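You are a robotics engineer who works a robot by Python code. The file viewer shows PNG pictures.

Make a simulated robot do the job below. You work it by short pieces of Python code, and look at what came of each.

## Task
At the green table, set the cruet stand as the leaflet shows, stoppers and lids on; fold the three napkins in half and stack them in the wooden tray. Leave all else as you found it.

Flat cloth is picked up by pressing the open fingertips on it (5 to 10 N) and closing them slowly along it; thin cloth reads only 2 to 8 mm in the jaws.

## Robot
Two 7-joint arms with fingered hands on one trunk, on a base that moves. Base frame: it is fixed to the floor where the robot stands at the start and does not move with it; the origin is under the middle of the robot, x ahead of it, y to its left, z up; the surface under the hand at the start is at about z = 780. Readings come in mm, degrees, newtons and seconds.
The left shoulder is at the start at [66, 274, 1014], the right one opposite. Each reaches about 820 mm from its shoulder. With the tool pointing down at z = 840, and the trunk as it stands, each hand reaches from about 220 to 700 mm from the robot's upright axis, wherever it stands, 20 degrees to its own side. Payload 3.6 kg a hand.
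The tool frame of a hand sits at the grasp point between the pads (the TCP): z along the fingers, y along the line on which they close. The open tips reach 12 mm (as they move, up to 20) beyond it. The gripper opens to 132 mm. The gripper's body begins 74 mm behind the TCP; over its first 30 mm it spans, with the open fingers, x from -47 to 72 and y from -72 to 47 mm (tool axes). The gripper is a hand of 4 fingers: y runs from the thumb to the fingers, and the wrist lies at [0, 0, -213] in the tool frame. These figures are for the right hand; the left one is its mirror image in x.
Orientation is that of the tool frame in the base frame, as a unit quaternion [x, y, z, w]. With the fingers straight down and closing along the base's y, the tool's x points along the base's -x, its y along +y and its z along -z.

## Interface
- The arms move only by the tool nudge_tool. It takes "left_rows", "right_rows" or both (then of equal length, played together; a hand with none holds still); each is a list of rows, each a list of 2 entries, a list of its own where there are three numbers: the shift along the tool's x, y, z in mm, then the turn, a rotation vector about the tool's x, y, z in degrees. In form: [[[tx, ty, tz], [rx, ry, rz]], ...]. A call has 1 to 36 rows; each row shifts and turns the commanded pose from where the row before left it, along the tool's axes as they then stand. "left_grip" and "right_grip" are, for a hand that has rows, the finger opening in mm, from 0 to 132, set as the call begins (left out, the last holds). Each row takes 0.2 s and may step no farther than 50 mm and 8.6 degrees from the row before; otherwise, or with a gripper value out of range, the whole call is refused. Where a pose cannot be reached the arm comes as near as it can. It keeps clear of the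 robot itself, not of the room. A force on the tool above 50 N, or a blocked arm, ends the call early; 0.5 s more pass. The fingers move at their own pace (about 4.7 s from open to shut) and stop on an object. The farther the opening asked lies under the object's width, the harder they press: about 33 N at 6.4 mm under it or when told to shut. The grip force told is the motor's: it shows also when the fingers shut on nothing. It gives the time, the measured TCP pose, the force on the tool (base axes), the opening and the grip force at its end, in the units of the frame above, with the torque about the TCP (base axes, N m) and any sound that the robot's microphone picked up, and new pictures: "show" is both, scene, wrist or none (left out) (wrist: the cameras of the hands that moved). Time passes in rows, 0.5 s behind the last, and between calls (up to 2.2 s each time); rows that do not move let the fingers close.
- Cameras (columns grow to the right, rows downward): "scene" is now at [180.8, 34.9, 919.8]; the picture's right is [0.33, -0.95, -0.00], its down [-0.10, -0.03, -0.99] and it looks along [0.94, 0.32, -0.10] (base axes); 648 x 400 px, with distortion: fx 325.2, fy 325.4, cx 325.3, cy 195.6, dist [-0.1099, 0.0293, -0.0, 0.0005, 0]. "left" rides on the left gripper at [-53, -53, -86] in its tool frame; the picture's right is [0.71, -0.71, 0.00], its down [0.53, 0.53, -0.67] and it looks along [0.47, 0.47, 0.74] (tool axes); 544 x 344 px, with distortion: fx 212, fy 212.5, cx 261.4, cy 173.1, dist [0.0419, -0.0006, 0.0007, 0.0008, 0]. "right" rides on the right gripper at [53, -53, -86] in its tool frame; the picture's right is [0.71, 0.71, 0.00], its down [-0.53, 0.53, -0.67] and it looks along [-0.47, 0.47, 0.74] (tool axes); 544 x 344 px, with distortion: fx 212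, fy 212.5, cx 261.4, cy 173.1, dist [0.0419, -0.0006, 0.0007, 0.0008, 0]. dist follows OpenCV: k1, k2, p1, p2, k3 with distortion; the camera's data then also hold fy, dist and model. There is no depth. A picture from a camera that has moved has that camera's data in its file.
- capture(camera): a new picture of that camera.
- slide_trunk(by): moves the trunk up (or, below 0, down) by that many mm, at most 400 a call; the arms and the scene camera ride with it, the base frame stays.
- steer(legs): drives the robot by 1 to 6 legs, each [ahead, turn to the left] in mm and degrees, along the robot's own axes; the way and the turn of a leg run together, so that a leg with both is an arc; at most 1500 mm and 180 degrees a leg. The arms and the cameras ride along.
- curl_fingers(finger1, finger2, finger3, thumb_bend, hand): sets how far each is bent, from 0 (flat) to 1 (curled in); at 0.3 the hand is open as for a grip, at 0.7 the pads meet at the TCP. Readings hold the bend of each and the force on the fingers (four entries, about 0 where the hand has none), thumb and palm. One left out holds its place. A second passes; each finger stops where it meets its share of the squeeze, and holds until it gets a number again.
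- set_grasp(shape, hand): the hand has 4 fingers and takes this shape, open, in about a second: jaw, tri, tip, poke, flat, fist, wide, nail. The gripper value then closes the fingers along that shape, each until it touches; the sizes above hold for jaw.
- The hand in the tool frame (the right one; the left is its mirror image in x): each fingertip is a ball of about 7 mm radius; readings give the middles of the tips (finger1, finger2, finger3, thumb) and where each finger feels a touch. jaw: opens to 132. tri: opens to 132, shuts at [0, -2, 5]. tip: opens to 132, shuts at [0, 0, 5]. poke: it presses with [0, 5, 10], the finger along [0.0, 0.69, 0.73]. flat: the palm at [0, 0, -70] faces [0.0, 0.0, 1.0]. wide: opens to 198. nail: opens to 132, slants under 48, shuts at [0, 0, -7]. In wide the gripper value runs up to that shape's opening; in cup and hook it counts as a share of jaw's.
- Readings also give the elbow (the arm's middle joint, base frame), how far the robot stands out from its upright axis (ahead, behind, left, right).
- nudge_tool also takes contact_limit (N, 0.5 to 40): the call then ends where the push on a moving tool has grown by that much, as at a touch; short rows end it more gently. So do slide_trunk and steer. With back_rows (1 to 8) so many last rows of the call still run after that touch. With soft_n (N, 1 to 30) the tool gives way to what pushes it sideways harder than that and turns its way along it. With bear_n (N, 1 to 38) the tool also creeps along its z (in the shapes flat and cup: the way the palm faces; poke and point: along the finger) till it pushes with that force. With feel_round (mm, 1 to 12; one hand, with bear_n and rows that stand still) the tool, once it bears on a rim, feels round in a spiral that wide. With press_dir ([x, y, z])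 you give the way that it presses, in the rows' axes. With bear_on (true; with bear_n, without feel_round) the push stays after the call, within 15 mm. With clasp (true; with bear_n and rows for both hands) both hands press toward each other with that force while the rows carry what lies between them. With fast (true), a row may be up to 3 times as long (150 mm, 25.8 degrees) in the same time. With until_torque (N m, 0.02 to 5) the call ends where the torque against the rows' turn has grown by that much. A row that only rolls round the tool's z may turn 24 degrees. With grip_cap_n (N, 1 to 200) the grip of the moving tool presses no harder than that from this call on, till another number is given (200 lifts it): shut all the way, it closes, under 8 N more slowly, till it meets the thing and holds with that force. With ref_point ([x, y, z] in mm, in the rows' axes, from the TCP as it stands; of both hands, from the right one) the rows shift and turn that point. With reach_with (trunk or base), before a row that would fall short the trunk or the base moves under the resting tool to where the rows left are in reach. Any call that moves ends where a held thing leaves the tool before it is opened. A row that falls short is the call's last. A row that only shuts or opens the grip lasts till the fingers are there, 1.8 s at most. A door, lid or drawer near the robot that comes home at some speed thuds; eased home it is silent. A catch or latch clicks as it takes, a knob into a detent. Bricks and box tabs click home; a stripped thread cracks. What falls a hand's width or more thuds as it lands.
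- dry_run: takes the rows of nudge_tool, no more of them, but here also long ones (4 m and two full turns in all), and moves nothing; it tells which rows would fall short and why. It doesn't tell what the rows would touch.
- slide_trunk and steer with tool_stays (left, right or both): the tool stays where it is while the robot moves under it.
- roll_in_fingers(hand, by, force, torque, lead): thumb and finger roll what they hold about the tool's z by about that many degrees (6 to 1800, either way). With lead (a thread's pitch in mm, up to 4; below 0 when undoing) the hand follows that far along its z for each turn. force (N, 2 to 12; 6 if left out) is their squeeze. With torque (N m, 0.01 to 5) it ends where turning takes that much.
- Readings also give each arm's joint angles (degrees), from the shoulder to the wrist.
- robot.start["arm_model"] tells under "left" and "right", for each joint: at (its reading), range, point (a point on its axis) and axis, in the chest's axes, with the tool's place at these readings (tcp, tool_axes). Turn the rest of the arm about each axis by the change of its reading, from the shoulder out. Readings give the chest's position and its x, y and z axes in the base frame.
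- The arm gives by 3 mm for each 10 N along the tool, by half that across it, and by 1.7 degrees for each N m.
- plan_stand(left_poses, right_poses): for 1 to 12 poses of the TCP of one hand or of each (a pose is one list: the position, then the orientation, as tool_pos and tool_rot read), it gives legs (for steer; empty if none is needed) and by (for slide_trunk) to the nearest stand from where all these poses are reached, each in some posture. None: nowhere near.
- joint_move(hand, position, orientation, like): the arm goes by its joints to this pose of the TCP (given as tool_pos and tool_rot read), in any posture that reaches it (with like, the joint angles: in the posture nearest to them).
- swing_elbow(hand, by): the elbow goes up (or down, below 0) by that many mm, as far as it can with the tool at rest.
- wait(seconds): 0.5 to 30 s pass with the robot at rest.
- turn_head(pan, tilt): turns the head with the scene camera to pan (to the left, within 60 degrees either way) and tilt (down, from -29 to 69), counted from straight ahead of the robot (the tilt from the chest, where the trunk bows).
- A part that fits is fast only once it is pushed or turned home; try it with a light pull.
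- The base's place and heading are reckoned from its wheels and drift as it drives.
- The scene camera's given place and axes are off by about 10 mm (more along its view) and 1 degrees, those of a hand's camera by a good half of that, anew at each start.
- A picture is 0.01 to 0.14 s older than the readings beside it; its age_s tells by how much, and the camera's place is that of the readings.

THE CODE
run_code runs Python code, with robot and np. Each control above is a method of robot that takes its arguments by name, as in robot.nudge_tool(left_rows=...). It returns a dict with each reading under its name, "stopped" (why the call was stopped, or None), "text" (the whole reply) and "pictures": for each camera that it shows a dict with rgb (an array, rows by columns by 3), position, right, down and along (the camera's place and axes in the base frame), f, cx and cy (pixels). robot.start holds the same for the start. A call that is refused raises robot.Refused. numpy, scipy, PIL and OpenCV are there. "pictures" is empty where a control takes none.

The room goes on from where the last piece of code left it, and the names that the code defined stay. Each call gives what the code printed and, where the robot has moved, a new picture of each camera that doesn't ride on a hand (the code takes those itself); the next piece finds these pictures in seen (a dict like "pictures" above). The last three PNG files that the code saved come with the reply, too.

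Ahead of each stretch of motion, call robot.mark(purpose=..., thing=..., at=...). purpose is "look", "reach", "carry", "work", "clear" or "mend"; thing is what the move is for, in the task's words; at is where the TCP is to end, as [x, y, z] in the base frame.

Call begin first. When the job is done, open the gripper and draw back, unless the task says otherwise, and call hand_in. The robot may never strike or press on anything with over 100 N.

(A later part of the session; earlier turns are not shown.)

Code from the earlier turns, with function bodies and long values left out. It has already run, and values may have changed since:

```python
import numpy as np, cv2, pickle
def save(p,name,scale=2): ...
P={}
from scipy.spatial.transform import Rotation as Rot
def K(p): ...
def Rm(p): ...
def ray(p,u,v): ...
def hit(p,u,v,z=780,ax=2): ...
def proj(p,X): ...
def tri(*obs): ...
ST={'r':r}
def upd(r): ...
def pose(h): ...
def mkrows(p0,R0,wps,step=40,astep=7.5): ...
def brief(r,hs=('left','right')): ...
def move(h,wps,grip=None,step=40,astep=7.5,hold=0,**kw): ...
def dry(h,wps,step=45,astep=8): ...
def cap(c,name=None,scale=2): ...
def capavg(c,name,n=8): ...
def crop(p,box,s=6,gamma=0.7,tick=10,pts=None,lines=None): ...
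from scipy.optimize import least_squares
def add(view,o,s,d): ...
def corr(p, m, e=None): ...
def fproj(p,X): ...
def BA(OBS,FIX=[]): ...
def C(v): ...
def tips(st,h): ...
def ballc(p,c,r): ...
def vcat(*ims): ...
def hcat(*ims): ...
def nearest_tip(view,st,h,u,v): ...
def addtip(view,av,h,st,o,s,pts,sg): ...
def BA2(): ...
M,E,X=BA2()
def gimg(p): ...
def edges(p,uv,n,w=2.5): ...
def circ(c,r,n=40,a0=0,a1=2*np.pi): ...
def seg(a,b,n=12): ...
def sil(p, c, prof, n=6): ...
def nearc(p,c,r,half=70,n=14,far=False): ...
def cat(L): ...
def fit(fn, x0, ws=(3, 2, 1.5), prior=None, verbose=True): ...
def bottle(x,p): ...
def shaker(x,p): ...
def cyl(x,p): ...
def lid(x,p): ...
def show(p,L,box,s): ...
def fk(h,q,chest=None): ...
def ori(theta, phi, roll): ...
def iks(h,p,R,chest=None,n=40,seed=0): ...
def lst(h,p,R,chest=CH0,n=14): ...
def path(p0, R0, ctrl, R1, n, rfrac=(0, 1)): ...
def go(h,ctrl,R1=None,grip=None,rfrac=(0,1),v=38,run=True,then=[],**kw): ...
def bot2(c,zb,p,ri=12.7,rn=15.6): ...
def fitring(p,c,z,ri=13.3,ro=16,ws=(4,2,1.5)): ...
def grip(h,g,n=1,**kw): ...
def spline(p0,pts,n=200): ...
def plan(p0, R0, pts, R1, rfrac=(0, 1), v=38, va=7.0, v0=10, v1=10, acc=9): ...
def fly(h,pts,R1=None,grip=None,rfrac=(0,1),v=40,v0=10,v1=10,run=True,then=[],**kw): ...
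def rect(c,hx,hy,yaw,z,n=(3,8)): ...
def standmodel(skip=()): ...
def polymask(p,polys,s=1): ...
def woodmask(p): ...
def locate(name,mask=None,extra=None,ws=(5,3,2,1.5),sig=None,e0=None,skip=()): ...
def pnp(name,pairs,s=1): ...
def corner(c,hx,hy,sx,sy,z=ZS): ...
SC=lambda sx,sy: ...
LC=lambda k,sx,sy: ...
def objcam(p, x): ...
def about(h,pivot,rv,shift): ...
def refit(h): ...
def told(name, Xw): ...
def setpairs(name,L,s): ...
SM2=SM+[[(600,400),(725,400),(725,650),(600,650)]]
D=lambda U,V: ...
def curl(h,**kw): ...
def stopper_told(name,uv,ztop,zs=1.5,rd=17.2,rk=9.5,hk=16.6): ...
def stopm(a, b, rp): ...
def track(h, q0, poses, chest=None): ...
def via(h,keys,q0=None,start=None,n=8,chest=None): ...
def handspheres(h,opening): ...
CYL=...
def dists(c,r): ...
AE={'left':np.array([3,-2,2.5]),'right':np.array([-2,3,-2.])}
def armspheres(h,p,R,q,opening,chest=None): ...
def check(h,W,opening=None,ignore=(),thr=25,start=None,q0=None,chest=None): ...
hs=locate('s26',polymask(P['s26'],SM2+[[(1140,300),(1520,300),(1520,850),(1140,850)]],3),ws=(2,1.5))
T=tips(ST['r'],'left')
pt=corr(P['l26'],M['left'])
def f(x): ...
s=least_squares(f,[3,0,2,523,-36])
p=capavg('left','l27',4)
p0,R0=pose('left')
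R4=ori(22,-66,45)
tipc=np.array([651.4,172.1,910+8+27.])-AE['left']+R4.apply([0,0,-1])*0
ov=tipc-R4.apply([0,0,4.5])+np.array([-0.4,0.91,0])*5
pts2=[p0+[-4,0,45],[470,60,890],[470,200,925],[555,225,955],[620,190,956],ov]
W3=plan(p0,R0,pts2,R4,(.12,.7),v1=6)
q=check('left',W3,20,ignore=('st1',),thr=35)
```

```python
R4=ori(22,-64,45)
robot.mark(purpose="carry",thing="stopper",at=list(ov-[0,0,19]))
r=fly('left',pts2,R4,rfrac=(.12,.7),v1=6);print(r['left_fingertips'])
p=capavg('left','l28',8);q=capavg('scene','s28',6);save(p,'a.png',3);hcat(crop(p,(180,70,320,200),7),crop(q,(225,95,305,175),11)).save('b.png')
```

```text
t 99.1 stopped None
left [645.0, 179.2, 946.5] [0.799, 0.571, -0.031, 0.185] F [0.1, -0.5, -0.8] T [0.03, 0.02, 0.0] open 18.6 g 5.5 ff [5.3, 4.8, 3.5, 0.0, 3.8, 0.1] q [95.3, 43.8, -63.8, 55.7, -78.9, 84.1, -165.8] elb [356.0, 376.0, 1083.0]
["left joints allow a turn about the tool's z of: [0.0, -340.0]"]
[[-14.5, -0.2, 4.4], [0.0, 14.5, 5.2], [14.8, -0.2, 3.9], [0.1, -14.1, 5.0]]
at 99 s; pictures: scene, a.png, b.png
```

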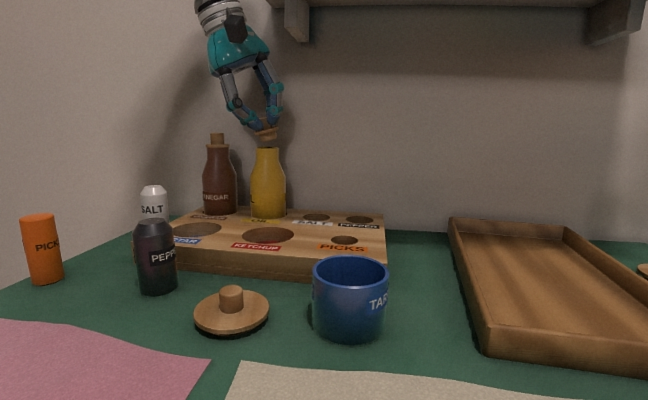

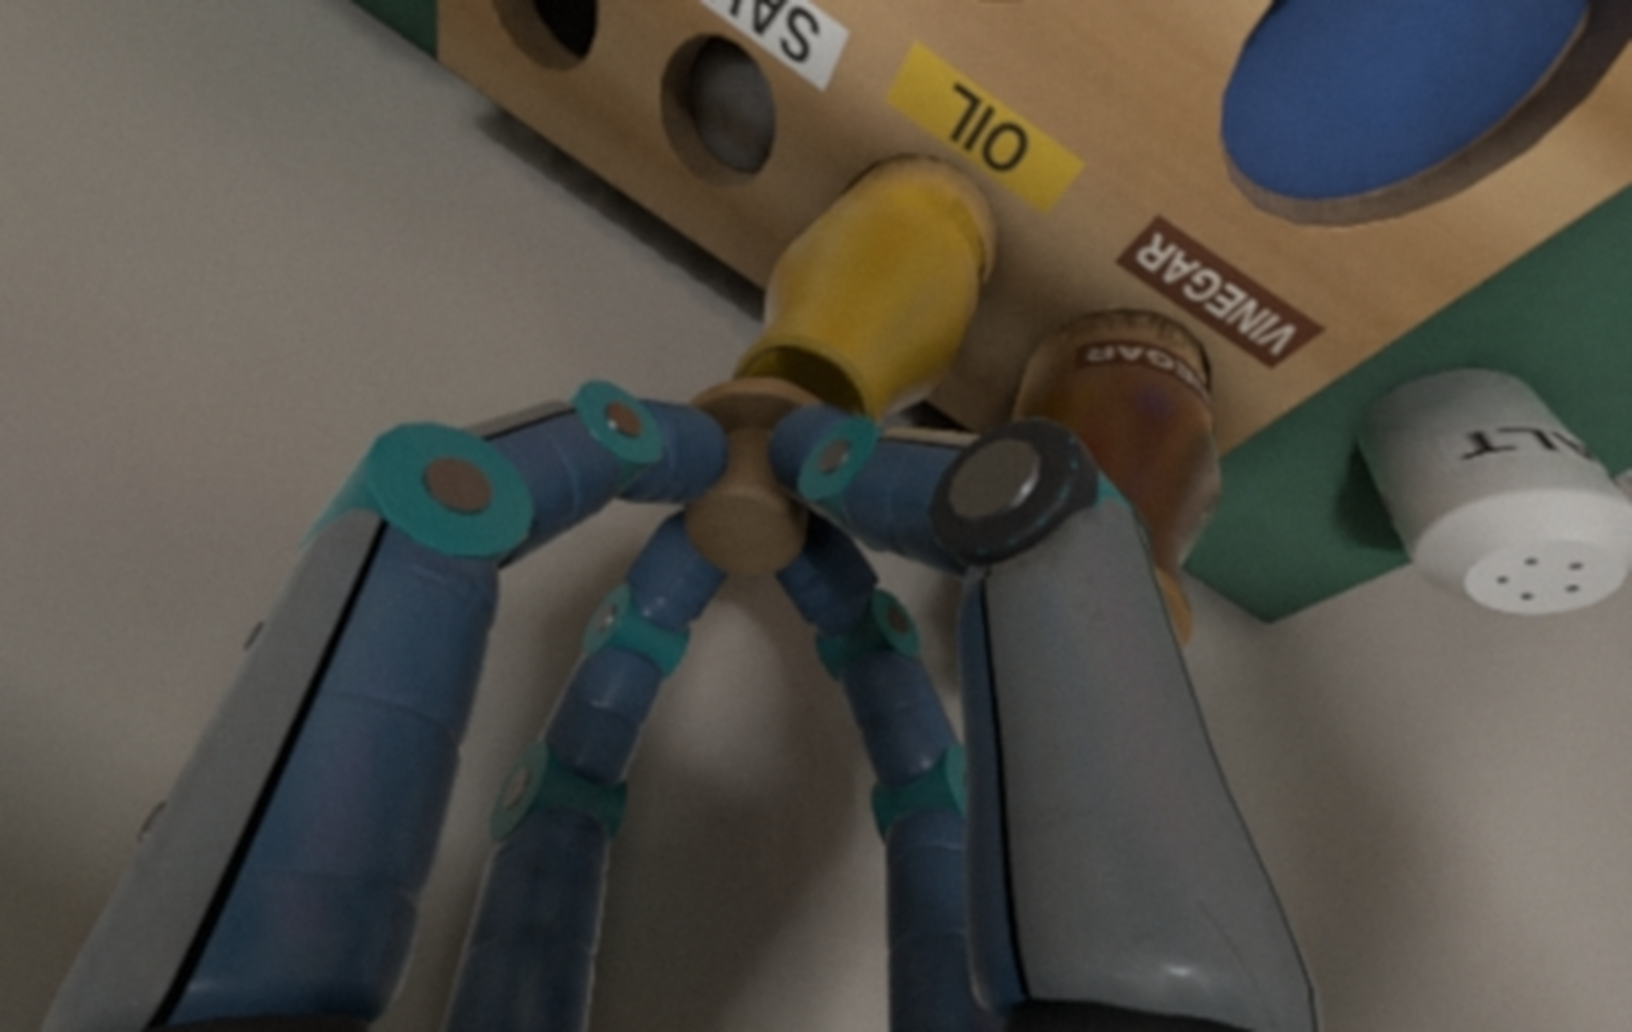

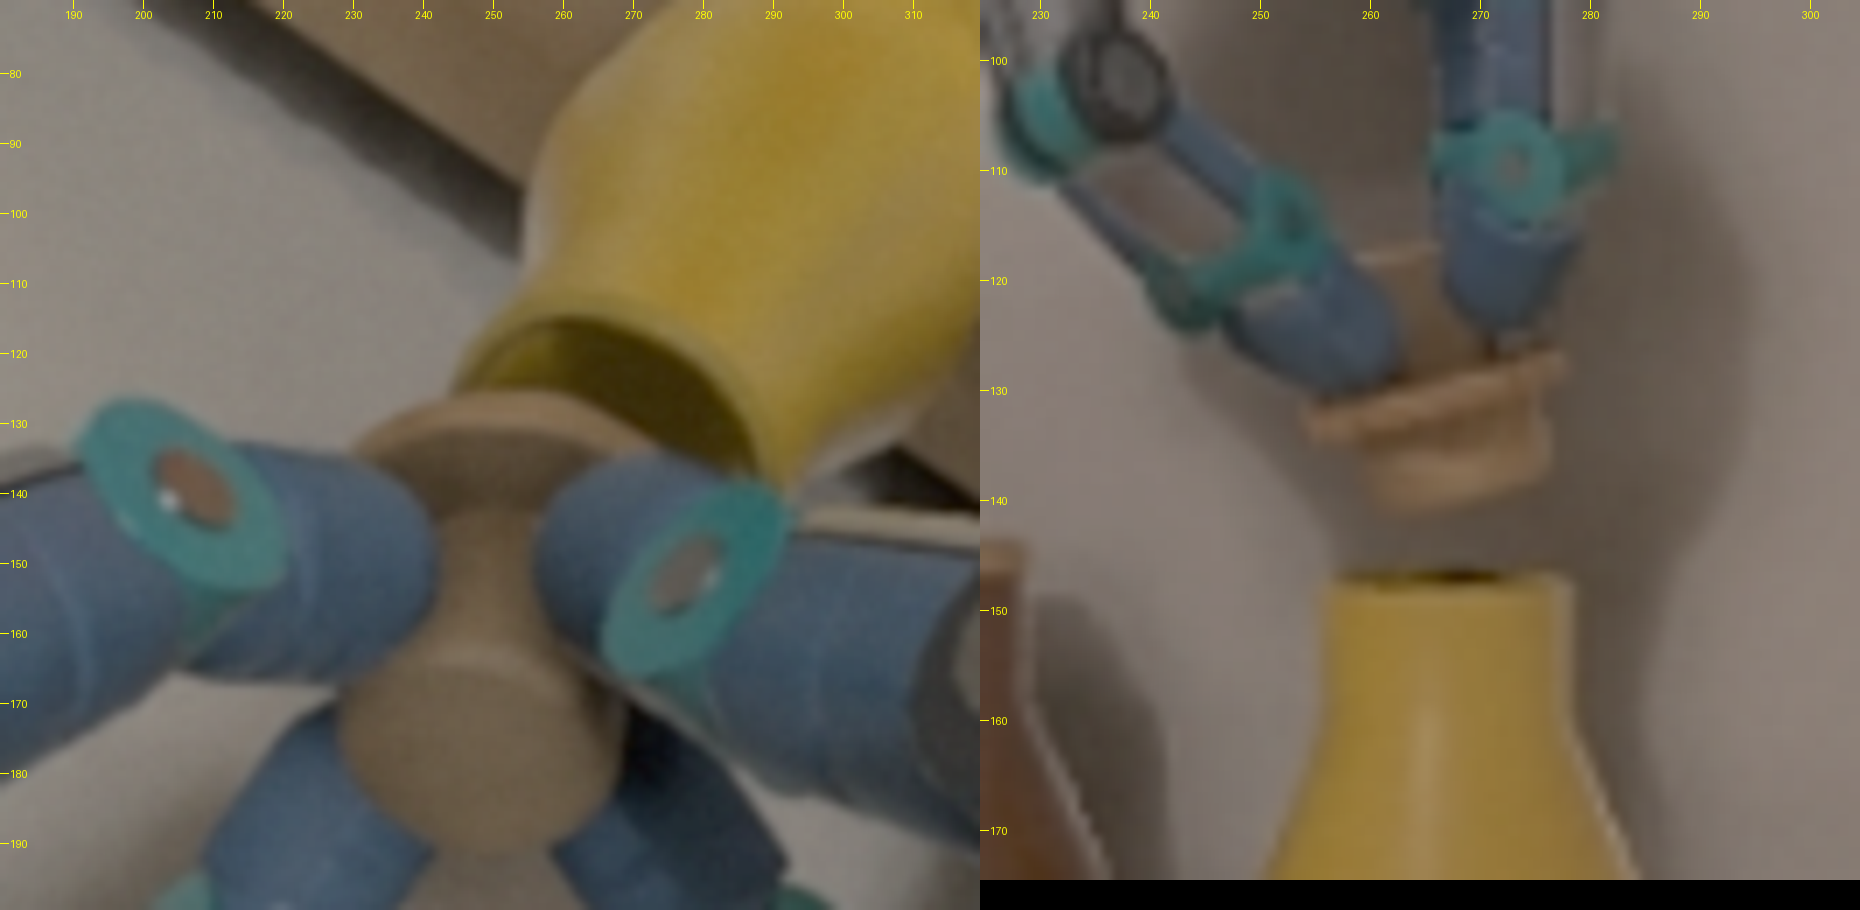

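```python
hs=locate('s28',polymask(P['s28'],SM2,3),ws=(2,1.5));hs.pop('mask')
e0=setpairs('l28',[(SC(1,-1),(437,57)),(LC('S',-1,1),(849,35)),(LC('S',1,1),(824,90)),(LC('O',-1,-1),(917,41)),(LC('O',1,-1),(885,100)),(LC('O',-1,1),(1086,164)),(LC('O',1,1),(1047,214)),(LC('V',-1,-1),(1157,214)),(LC('V',1,-1),(1115,261)),(LC('V',-1,1),(1326,328)),(LC('V',1,1),(1272,368)),(X['TFL'],(1270,622))],3)
FM=[[(0,1032),(300,540),(370,410),(570,380),(730,360),(750,260),(880,140),(1000,170),(1000,330),(1100,295),(1225,330),(1235,520),(1330,1032)]]
hl=locate('l28',polymask(P['l28'],FM,3),e0=e0,ws=(2,1.5),skip=('hO','hV'));hl.pop('mask')
mo=fit(lambda x:[(hl,*nearc(hl,x[:3],13.2,70,24)),(hs,*cat(sil(hs,x[:2],[(x[2]-16,16.3,x[2]-2,16.3)],8)+[nearc(hs,x[:3],15.8,60,10,far=True)]))],[651.4,172.1,910],ws=(3,2,1.5))
f=lambda x:stopm(objcam(hl,x),objcam(hs,x),11.8)
k=tri((hl,248,176),(hs,263,117.5));print(k)
x=fit(f,[652,170,921,-11,-5],ws=(3,2,1.5),prior=np.array([5,5,5,6,6]))
F=f(x);hcat(show(hl,[F[0][1]@Rot.from_rotvec(np.radians([x[3],x[4],0])).as_matrix().T+x[:3],circ(mo,13.2)[0]],(200,90,300,200),8),show(hs,[F[1][1]@Rot.from_rotvec(np.radians([x[3],x[4],0])).as_matrix().T+x[:3],circ(mo,16)[0]],(245,110,290,160),18)).save('a.png')
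```

```text
fit [ 0.27  0.12 -0.96  0.01 -0.09 -0.04] n 376 med 0.17
pnp [ 2.95 -3.42  3.82  0.27 -0.35 -0.1 ] [-0.66  1.04  0.46 -1.08  1.13 -0.81 -0.96  0.61  1.11 -0.9  -0.5   0.43  0.2  -0.68 -0.33  0.77 -0.18 -0.46 -1.3   1.03  0.19 -0.16  1.11  0.53]
fit [ 1.67 -3.1   2.92  0.24 -0.63 -0.17] n 161 med 0.19
fit [650.95 172.08 908.1 ] n 46 med 0.18
(array([645.04, 175.86, 952.11]), [array([-1. , -0.1]), array([-0.3,  0.1])])
fit [653.08 170.39 922.11 -11.6  -10.04] n 70 med 0.2
at 99 s; pictures: a.png
```

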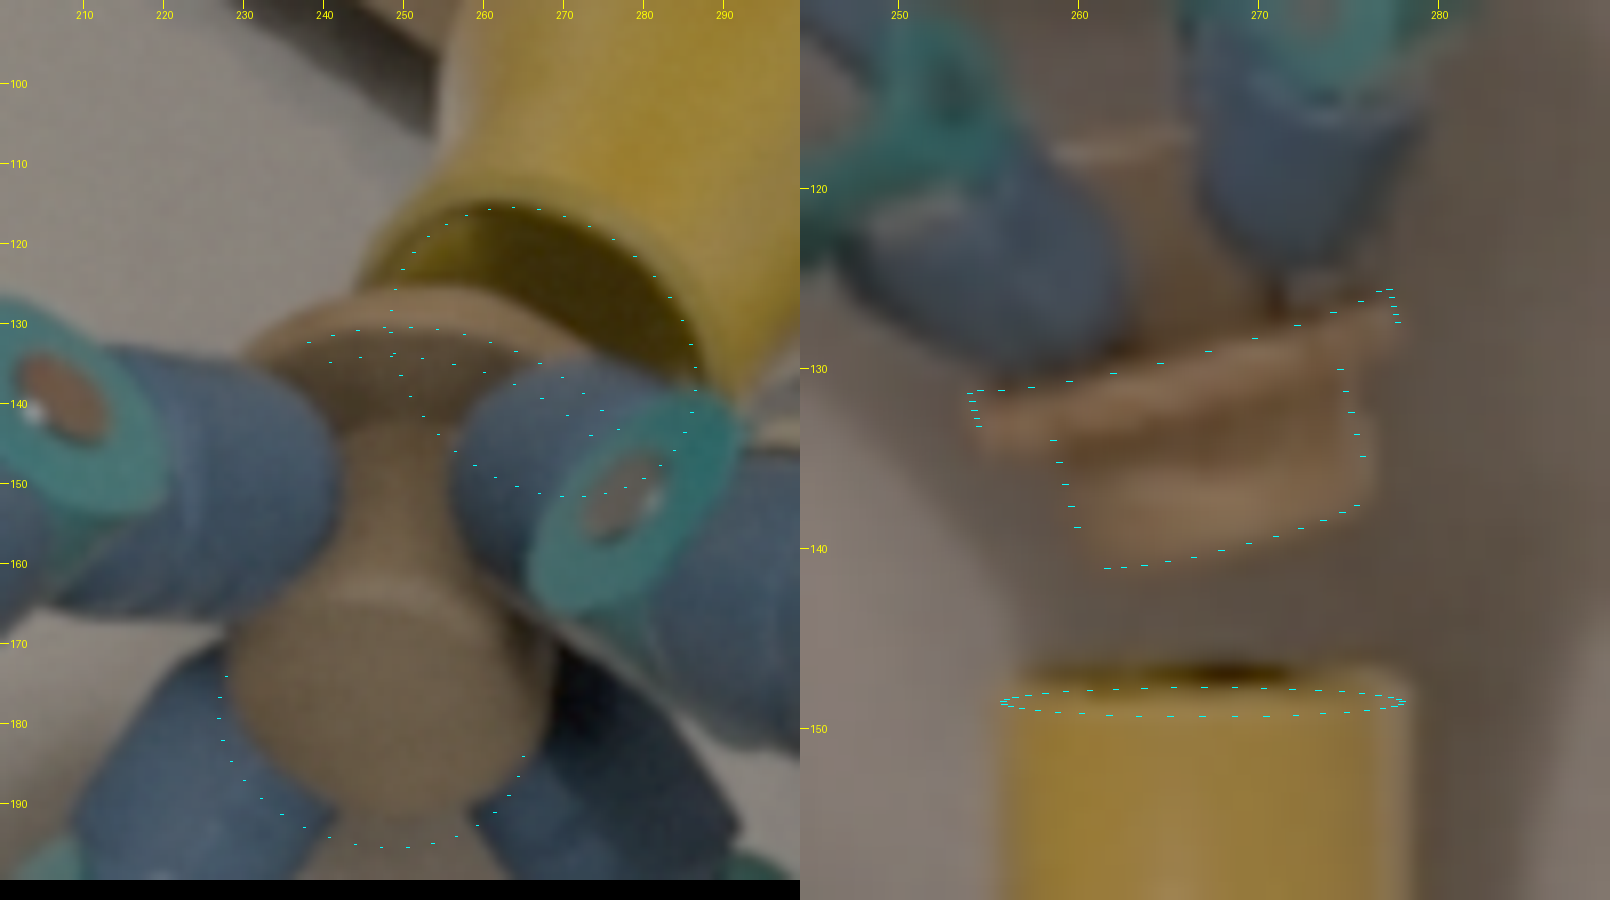

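```python
mo=fit(lambda x:[(hl,*nearc(hl,[x[0],x[1],910],13.2,70,24))],[649.6,171.3],ws=(2,1.5))
x=fit(f,[650.5,169.3,921.3,-11.5,-8],ws=(1.5,1.2),prior=np.array([5,5,5,6,6]))
F=f(x);hcat(show(hl,[F[0][1]@Rot.from_rotvec(np.radians([x[3],x[4],0])).as_matrix().T+x[:3],circ([*mo,910],13.2)[0]],(200,90,300,200),8),show(hs,[F[1][1]@Rot.from_rotvec(np.radians([x[3],x[4],0])).as_matrix().T+x[:3],circ([*mo,910],16)[0]],(245,110,290,160),18)).save('a.png')
```

```text
fit [649.76 172.36] n 21 med 0.28
fit [649.33 168.81 921.42 -13.71  -7.03] n 86 med 0.19
at 99 s; pictures: a.png
```

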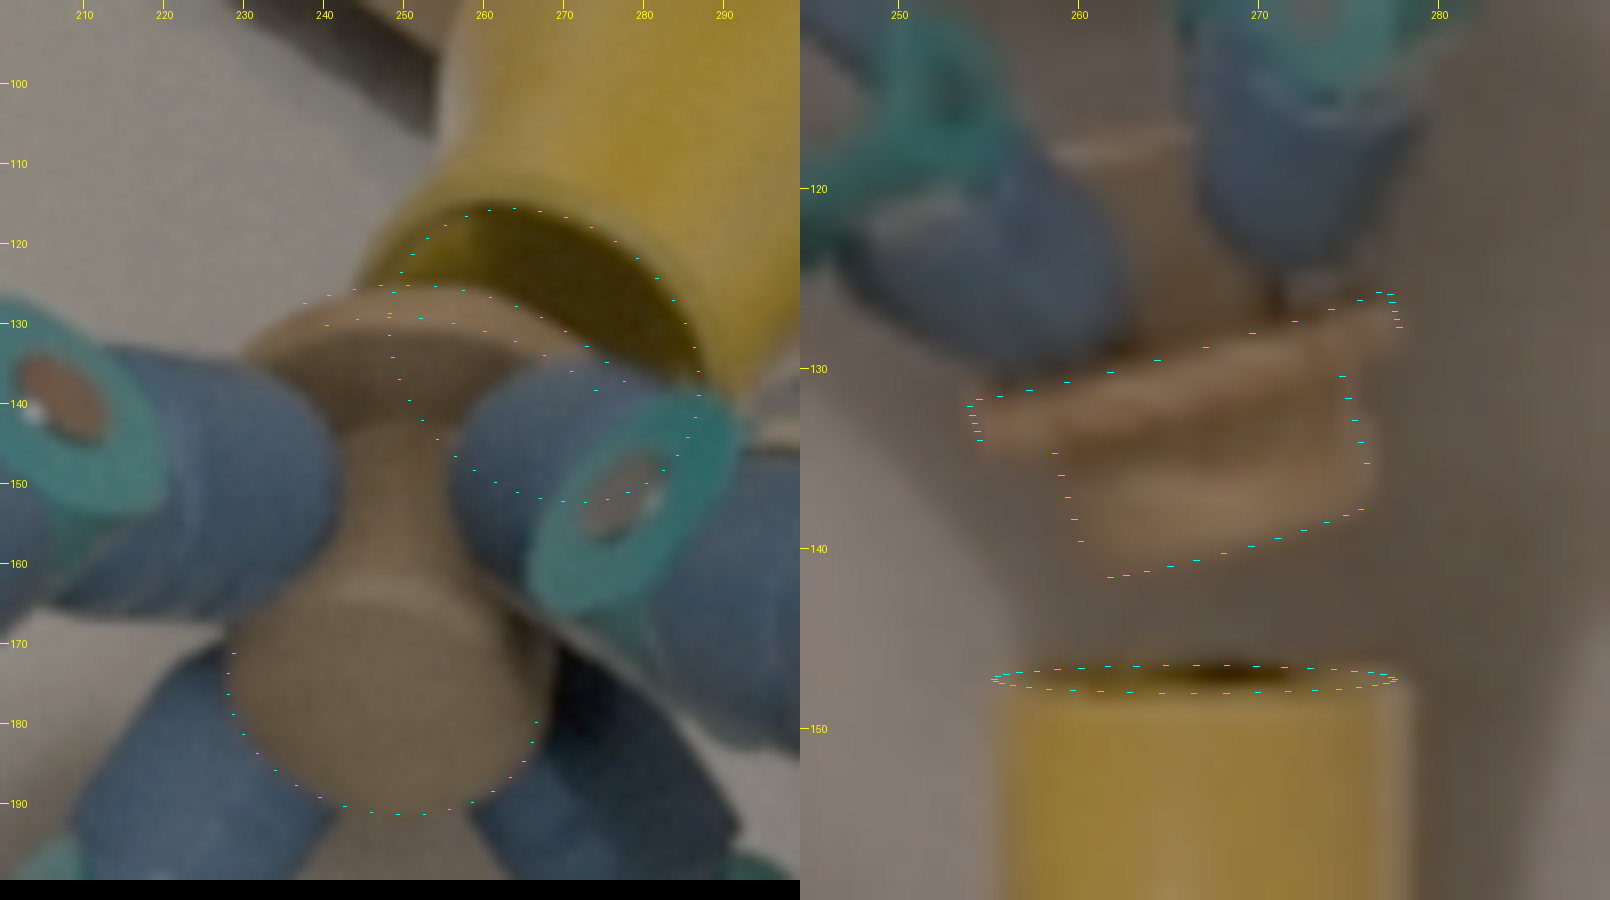

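```python
foot=told('l28',x[:3])
p1,R1=about('left',foot,[1.0,6.0,0],[0.7,2.2,-5])
W=[(p1,R1,3),(p1-[0,0,18],R1,3)]
check('left',W,34,ignore=('oiln',),thr=35)
robot.mark(purpose="carry",thing="stopper",at=list(p1-[0,0,15]))
p0,R0=pose('left')
r=move('left',W,contact_limit=3,astep=2.5)
p=capavg('left','l29',4);q=capavg('scene','s29',4);hcat(crop(p,(180,70,320,200),7),crop(q,(225,95,305,175),11)).save('b.png')
```

```text
2 rows; ikerr 0.0 q [  96.   37.  -65.   43.  -78.   89. -171.] {'wall': (3.9, 'finger', 1), 'vink': (9.4, 'finger', 1), 'shelf': (12.8, 'wrist', 1), 'vinn': (14.1, 'finger', 1), 'brL': (33.0, 'body', 0)}
t 101.7 stopped stopped in row 9 (left hand): the force on the tool changed by as much as was asked; the commanded pose now lies on the row's line, as far along as the tool got
left [648.5, 181.0, 926.2] [0.797, 0.581, -0.067, 0.15] F [-0.2, -1.3, 0.5] T [0.12, -0.05, 0.02] open 18.3 g 5.4 ff [6.0, 4.9, 4.0, 0.1, 4.0, 0.0] q [96.0, 38.1, -64.9, 43.9, -77.4, 88.8, -170.8] elb [365.1, 345.9, 1076.8]
["left joints allow a turn about the tool's z of: [0.0, -350.0]", "stopped in row 9 (left hand): the force on the tool changed by as much as was asked; the commanded pose now lies on the row's line, as far along as the tool got"]
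at 102 s; pictures: scene, b.png
```

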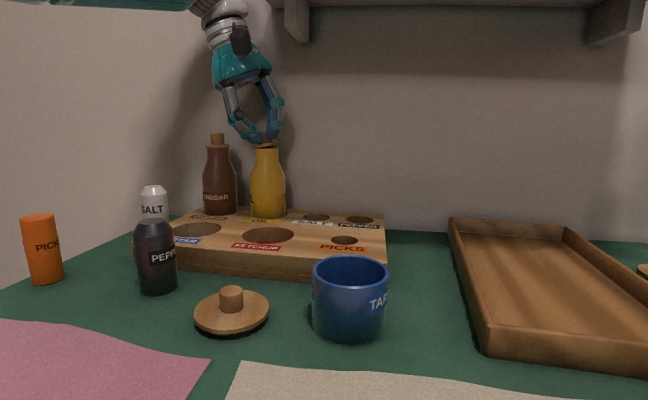

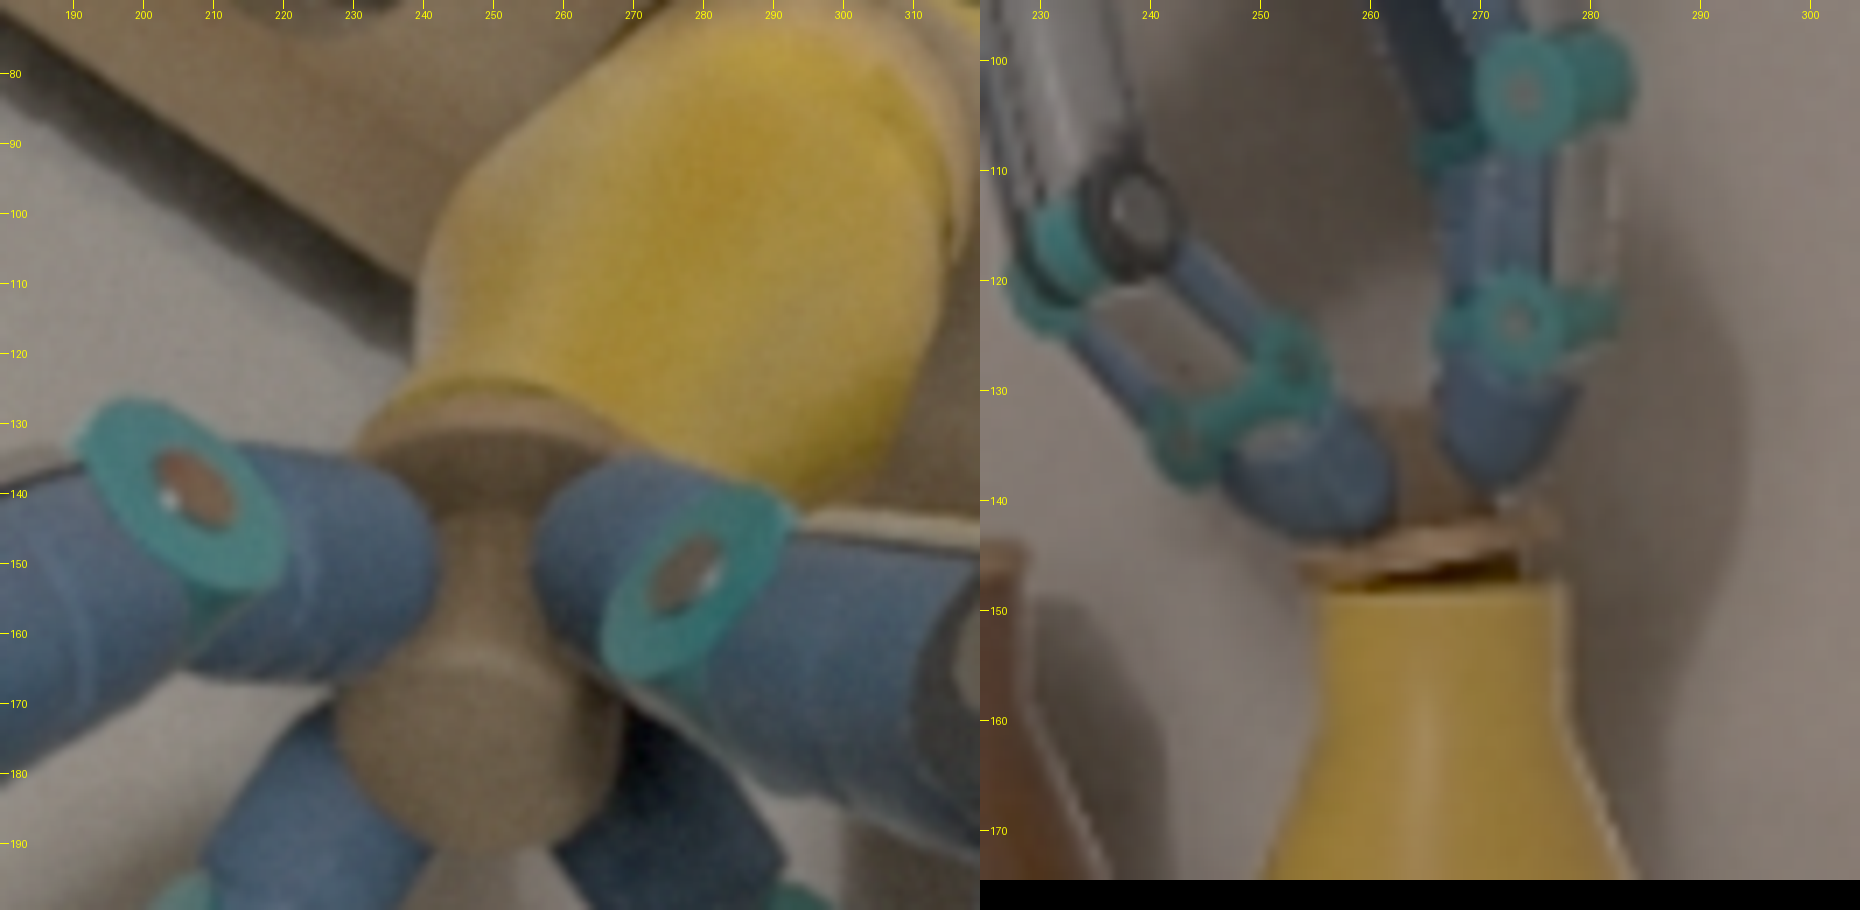

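```python
robot.mark(purpose="clear",thing="stopper",at=[645,186,955])
p0,R0=pose('left')
r=move('left',[(p0,R0),(p0+[-.5,0,1.5],R0)],grip=30,hold=2)
p=capavg('left','l29',4);q=capavg('scene','s29',4);hcat(crop(p,(180,70,320,200),7),crop(q,(225,95,305,175),11)).save('b.png')
```

```text
t 103.3 stopped None
left [648.6, 181.1, 926.7] [0.797, 0.581, -0.067, 0.151] F [-0.1, -0.7, -0.4] T [0.09, -0.01, 0.01] open 31.0 g 0.3 ff [0.1, 0.0, 0.0, 0.0, 0.0, 0.0] q [96.0, 38.1, -64.9, 43.8, -77.4, 88.9, -170.8] elb [365.1, 345.9, 1076.8]
["left joints allow a turn about the tool's z of: [0.0, -350.0]"]
at 103 s; pictures: scene, b.png
```

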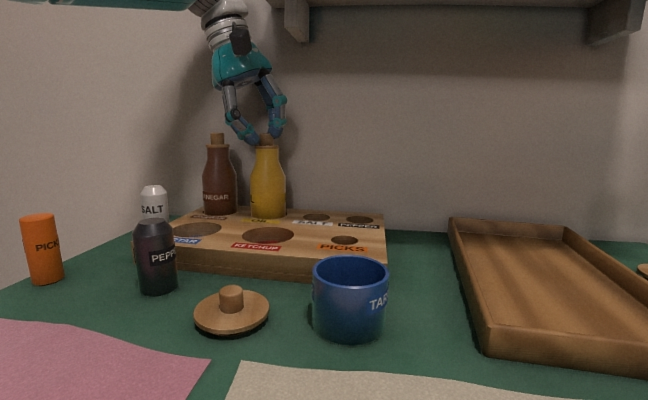

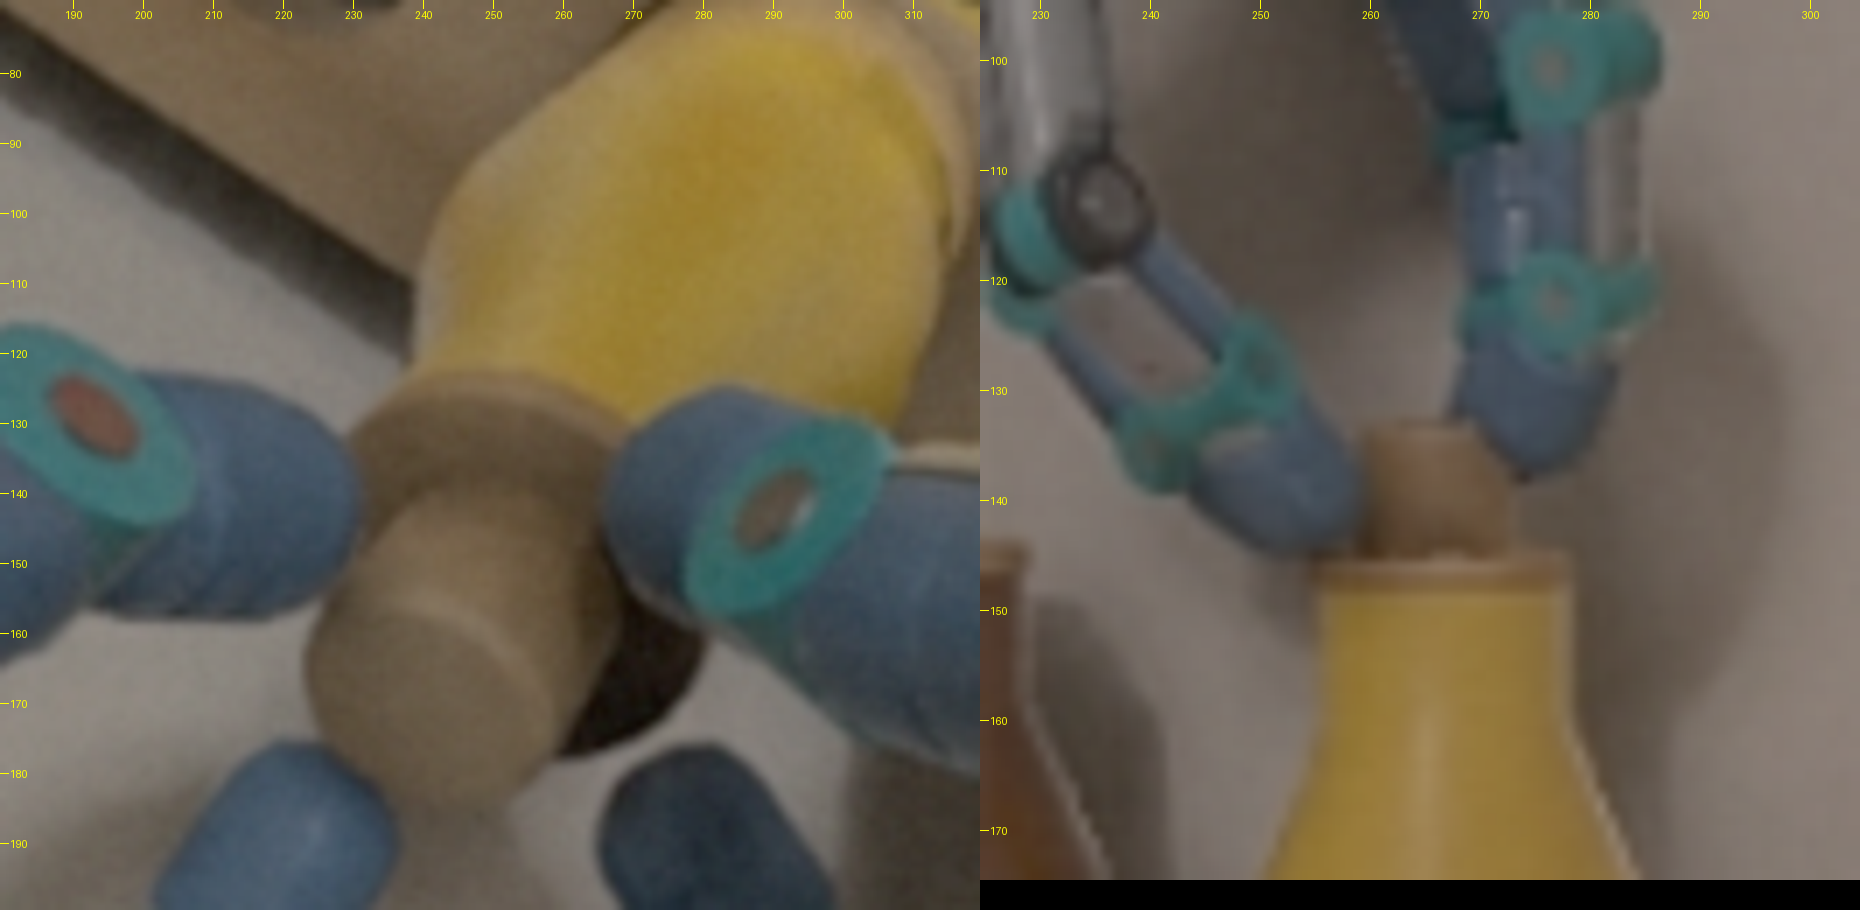

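```python
CYL['oiln']=(651,172,17,914);CYL['oilk']=(651,172,9.5,931);CYL.pop('st1')
p0,R0=pose('left')
Rsa=ori(34,-5,45)
gs=np.array([616,341,779.5+49])-AE['left']-Rsa.apply([0,0,5]);pres=gs-Rsa.apply([0,0,62])
pts=[p0+[-2,5,28],[600,240,972],[565,320,935],pres]
W=plan(p0,R0,pts,Rsa,(.12,.9));q=check('left',W,45,ignore=('oilk','oiln'),thr=35)
q=check('left',plan(pres,Rsa,[gs],Rsa),56,q0=q,thr=35)
Rsb=ori(34,-12,45)
ovs=np.array([651.3,98.6,809.5+10+49])-AE['left']-Rsb.apply([0,0,5])
pts2=[gs+[-6,0,42],[555,300,880],[545,170,880],[590,102,876],ovs]
W2=plan(gs,Rsa,pts2,Rsb,v1=7);q=check('left',W2,36,ignore=('sal',),q0=q,thr=40)
check('left',[(ovs-[0,0,30],Rsb)],52,q0=q,thr=35);print(np.array([w[0] for w in W2]).round(0))
```

```text
13 rows; ikerr 0.0 q [  77.   80.  -66.  107. -108.   62.  -89.] {'wall': (2.3, 'finger', 0), 'vink': (13.4, 'finger', 0), 'shelf': (14.4, 'wrist', 0), 'vinn': (17.6, 'finger', 0), 'brL': (31.0, 'body', 1), 'sal': (33.6, 'finger', 12)}
4 rows; ikerr 0.0 q [  74.   72.  -69.   98. -112.   57.  -90.] {'sal': (3.0, 'finger', 2), 'stand': (13.0, 'finger', 3), 'vin': (25.6, 'finger', 3), 'table': (28.2, 'finger', 3), 'vinn': (33.6, 'finger', 3)}
14 rows; ikerr 0.0 q [  89.   39.  -71.   82. -116.   70.  -81.] {'oil': (13.7, 'finger', 13), 'oiln': (16.7, 'finger', 12), 'shelf': (19.2, 'wrist', 10), 'oilk': (23.1, 'finger', 12), 'stand': (25.0, 'finger', 0), 'wall': (28.9, 'finger', 13), 'vin': (32.4, 'finger', 0), 'pep': (36.5, 'finger', 5), 'vinn': (37.7, 'finger', 0)}
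1 rows; ikerr 0.0 q [  87.   39.  -72.   82. -119.   67.  -80.] {'stand': (9.0, 'finger', 0), 'oil': (10.9, 'finger', 0), 'oiln': (16.6, 'finger', 0), 'oilk': (24.1, 'finger', 0), 'wall': (24.5, 'finger', 0)}
[[609. 343. 840.]
 [608. 343. 856.]
 [598. 340. 875.]
 [572. 323. 879.]
 [553. 292. 880.]
 [549. 255. 880.]
 [546. 217. 880.]
 [545. 180. 880.]
 [551. 144. 879.]
 [572. 113. 878.]
 [598. 102. 875.]
 [622. 101. 873.]
 [637. 101. 871.]
 [645. 101. 870.]]
at 103 s; pictures: none, as the robot has not moved
```

```python
pres=gs+[-22,2,58]
pts=[p0+[-5,5,28],[600,240,972],[575,325,940],pres]
robot.mark(purpose="reach",thing="salt",at=list(gs))
r=fly('left',pts,Rsa,rfrac=(.12,.9),grip=62,v0=14)
p=capavg('left','l30',6);q=capavg('scene','s30',5);save(p,'a.png',3);crop(q,(60,60,330,260),6).save('b.png')
```

```text
t 106.2 stopped None
left [587.5, 345.7, 889.1] [0.405, 0.867, 0.097, 0.272] F [1.8, -0.6, -1.0] T [0.06, 0.15, 0.02] open 62.5 g 0.0 ff [0.0, 0.0, 0.1, 0.0, 0.0, 0.1] q [78.3, 78.1, -65.9, 103.6, -105.6, 63.2, -91.4] elb [240.0, 533.0, 1070.1]
["left joints allow a turn about the tool's z of: [80.0, -270.0]"]
at 106 s; pictures: scene, a.png, b.png
```

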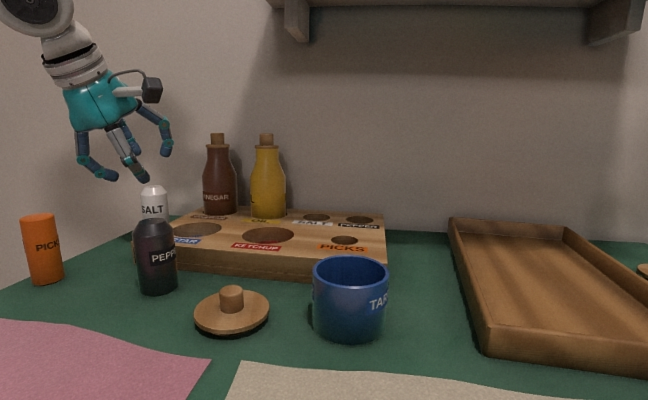

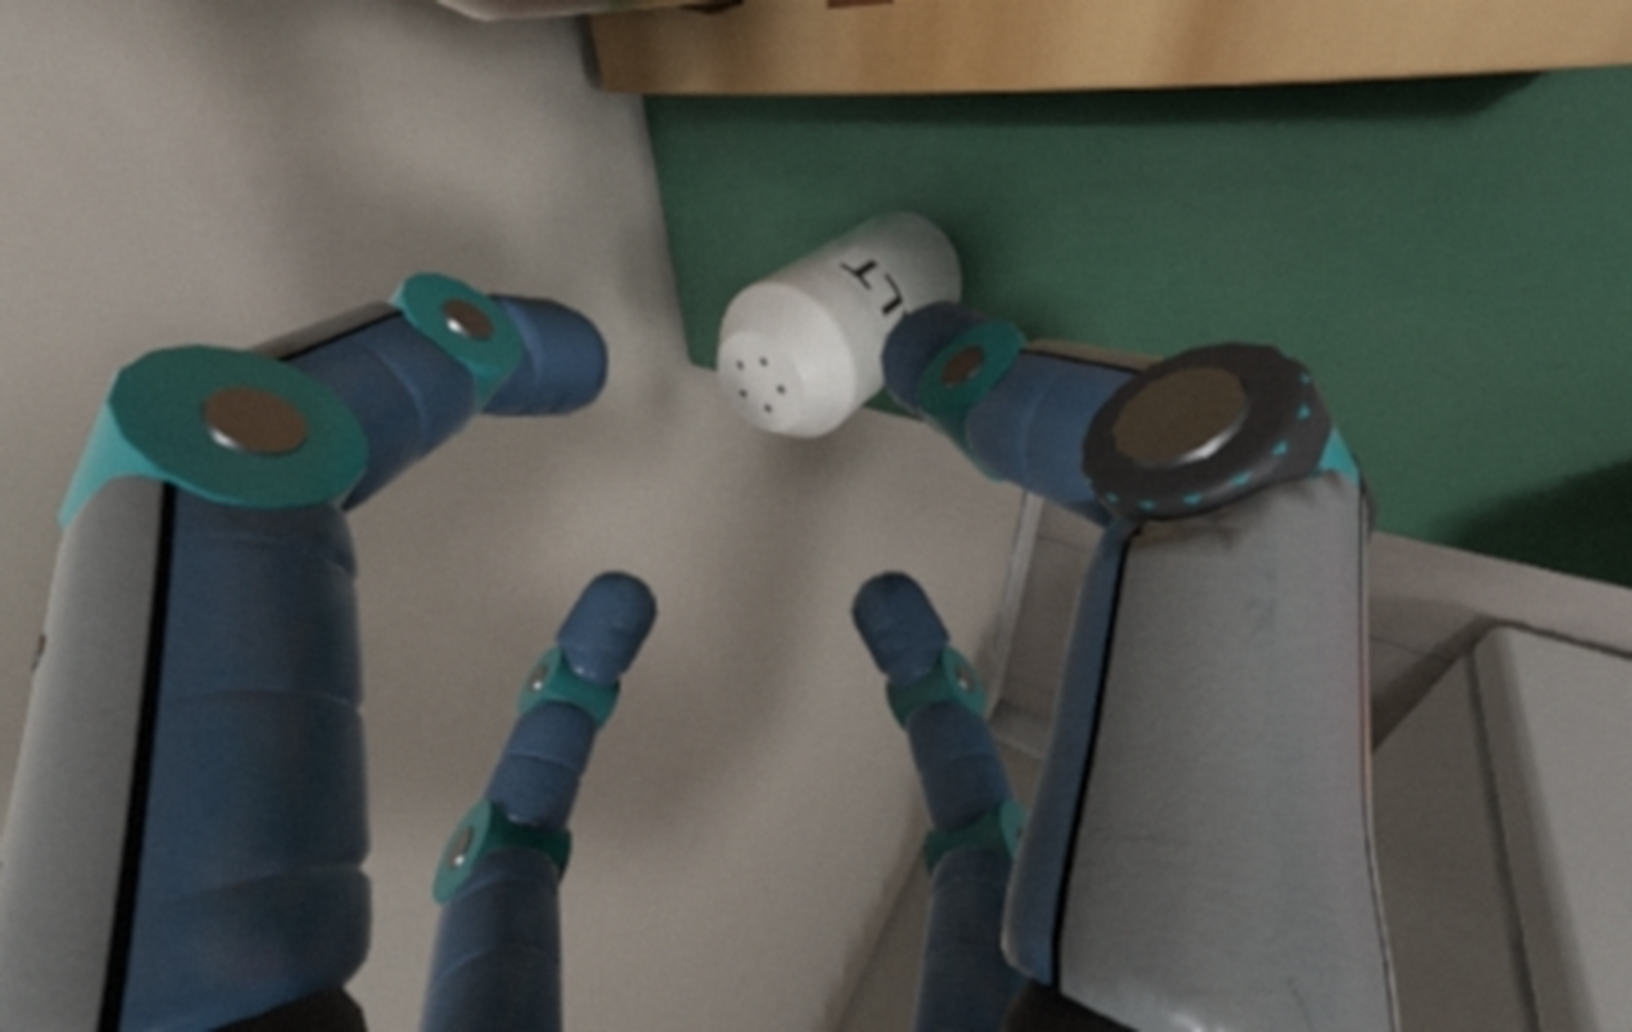

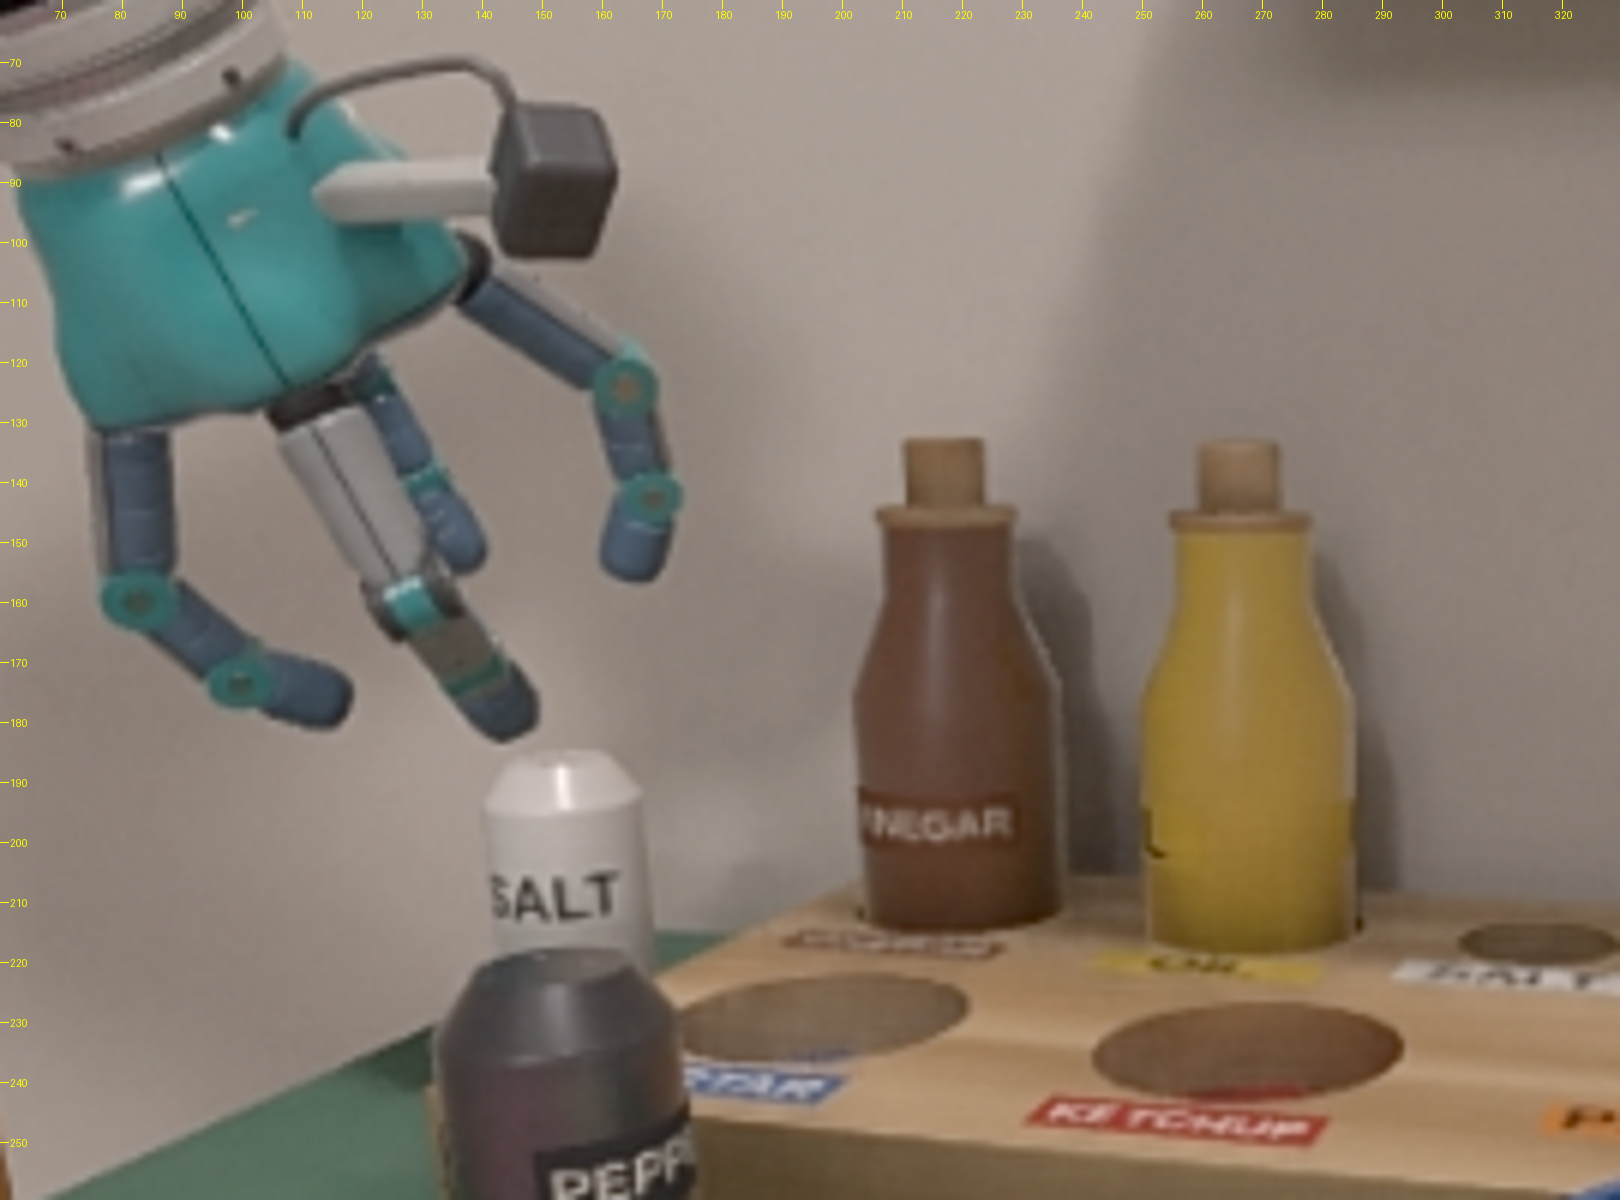

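```python
pt=corr(P['l30'],M['left']);gimg(pt)
a=hit(pt,*D(759.5,384.5),849);print(a)
def shk(p,x):
    c=x[:2];return cat([nearc(p,[*c,x[2]],18,70,14),nearc(p,[*c,x[2]+61],18,70,14)]+sil(p,c,[(x[2]+30,18,x[2]+58,18)],5))
y=fit(lambda x:[(pt,*shk(pt,x))],[a[0],a[1],777],ws=(3,2,1.5),prior=np.array([5,5,1.5]))
show(pt,[shk(pt,y)[0]],(220,50,340,160),8).save('b.png')
gs=np.array([(y[0]+a[0])/2+.7,(y[1]+a[1])/2,777+49])-Rsa.apply([0,0,5]);print(gs)
if np.linalg.norm(y[:2]-a[:2])<4:
    fly('left',[gs+[-7,.5,28],gs],Rsa,v=20,v1=6)
    r=grip('left',0,n=4,grip_cap_n=9)
p=capavg('left','l31',4);q=capavg('scene','s31',4);hcat(crop(p,(130,60,380,260),4),crop(q,(80,130,200,250),7)).save('a.png')
```

```text
[611.85 343.65 849.  ]
fit [611.77 343.15 777.45] n 38 med 0.28
[609.73 343.64 830.15]
t 107.5 stopped None
left [609.9, 343.3, 830.0] [0.405, 0.866, 0.099, 0.275] F [2.1, -0.1, -1.0] T [0.0, 0.19, -0.01] open 62.5 g 0.0 ff [0.1, 0.0, 0.0, 0.0, 0.0, 0.1] q [74.8, 72.8, -70.0, 98.4, -111.6, 56.6, -90.1] elb [258.1, 521.9, 1043.1]
["left joints allow a turn about the tool's z of: [80.0, -310.0]"]
t 109.7 stopped None
left [609.7, 343.5, 830.4] [0.405, 0.866, 0.099, 0.275] F [1.6, -0.1, -1.0] T [0.02, 0.22, -0.01] open 39.8 g 9.7 ff [6.1, 7.0, 6.5, 0.0, 6.8, 0.1] q [74.8, 72.9, -70.0, 98.4, -111.5, 56.7, -90.2] elb [257.1, 521.9, 1044.1]
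["left joints allow a turn about the tool's z of: [80.0, -310.0]"]
[[-25.0, 0.1, 4.2], [0.7, 24.8, 5.0], [25.2, 0.4, 3.8], [-0.3, -24.4, 4.0]] [0.59, 0.6, 0.59, 0.58]
at 110 s; pictures: scene, b.png, a.png
```

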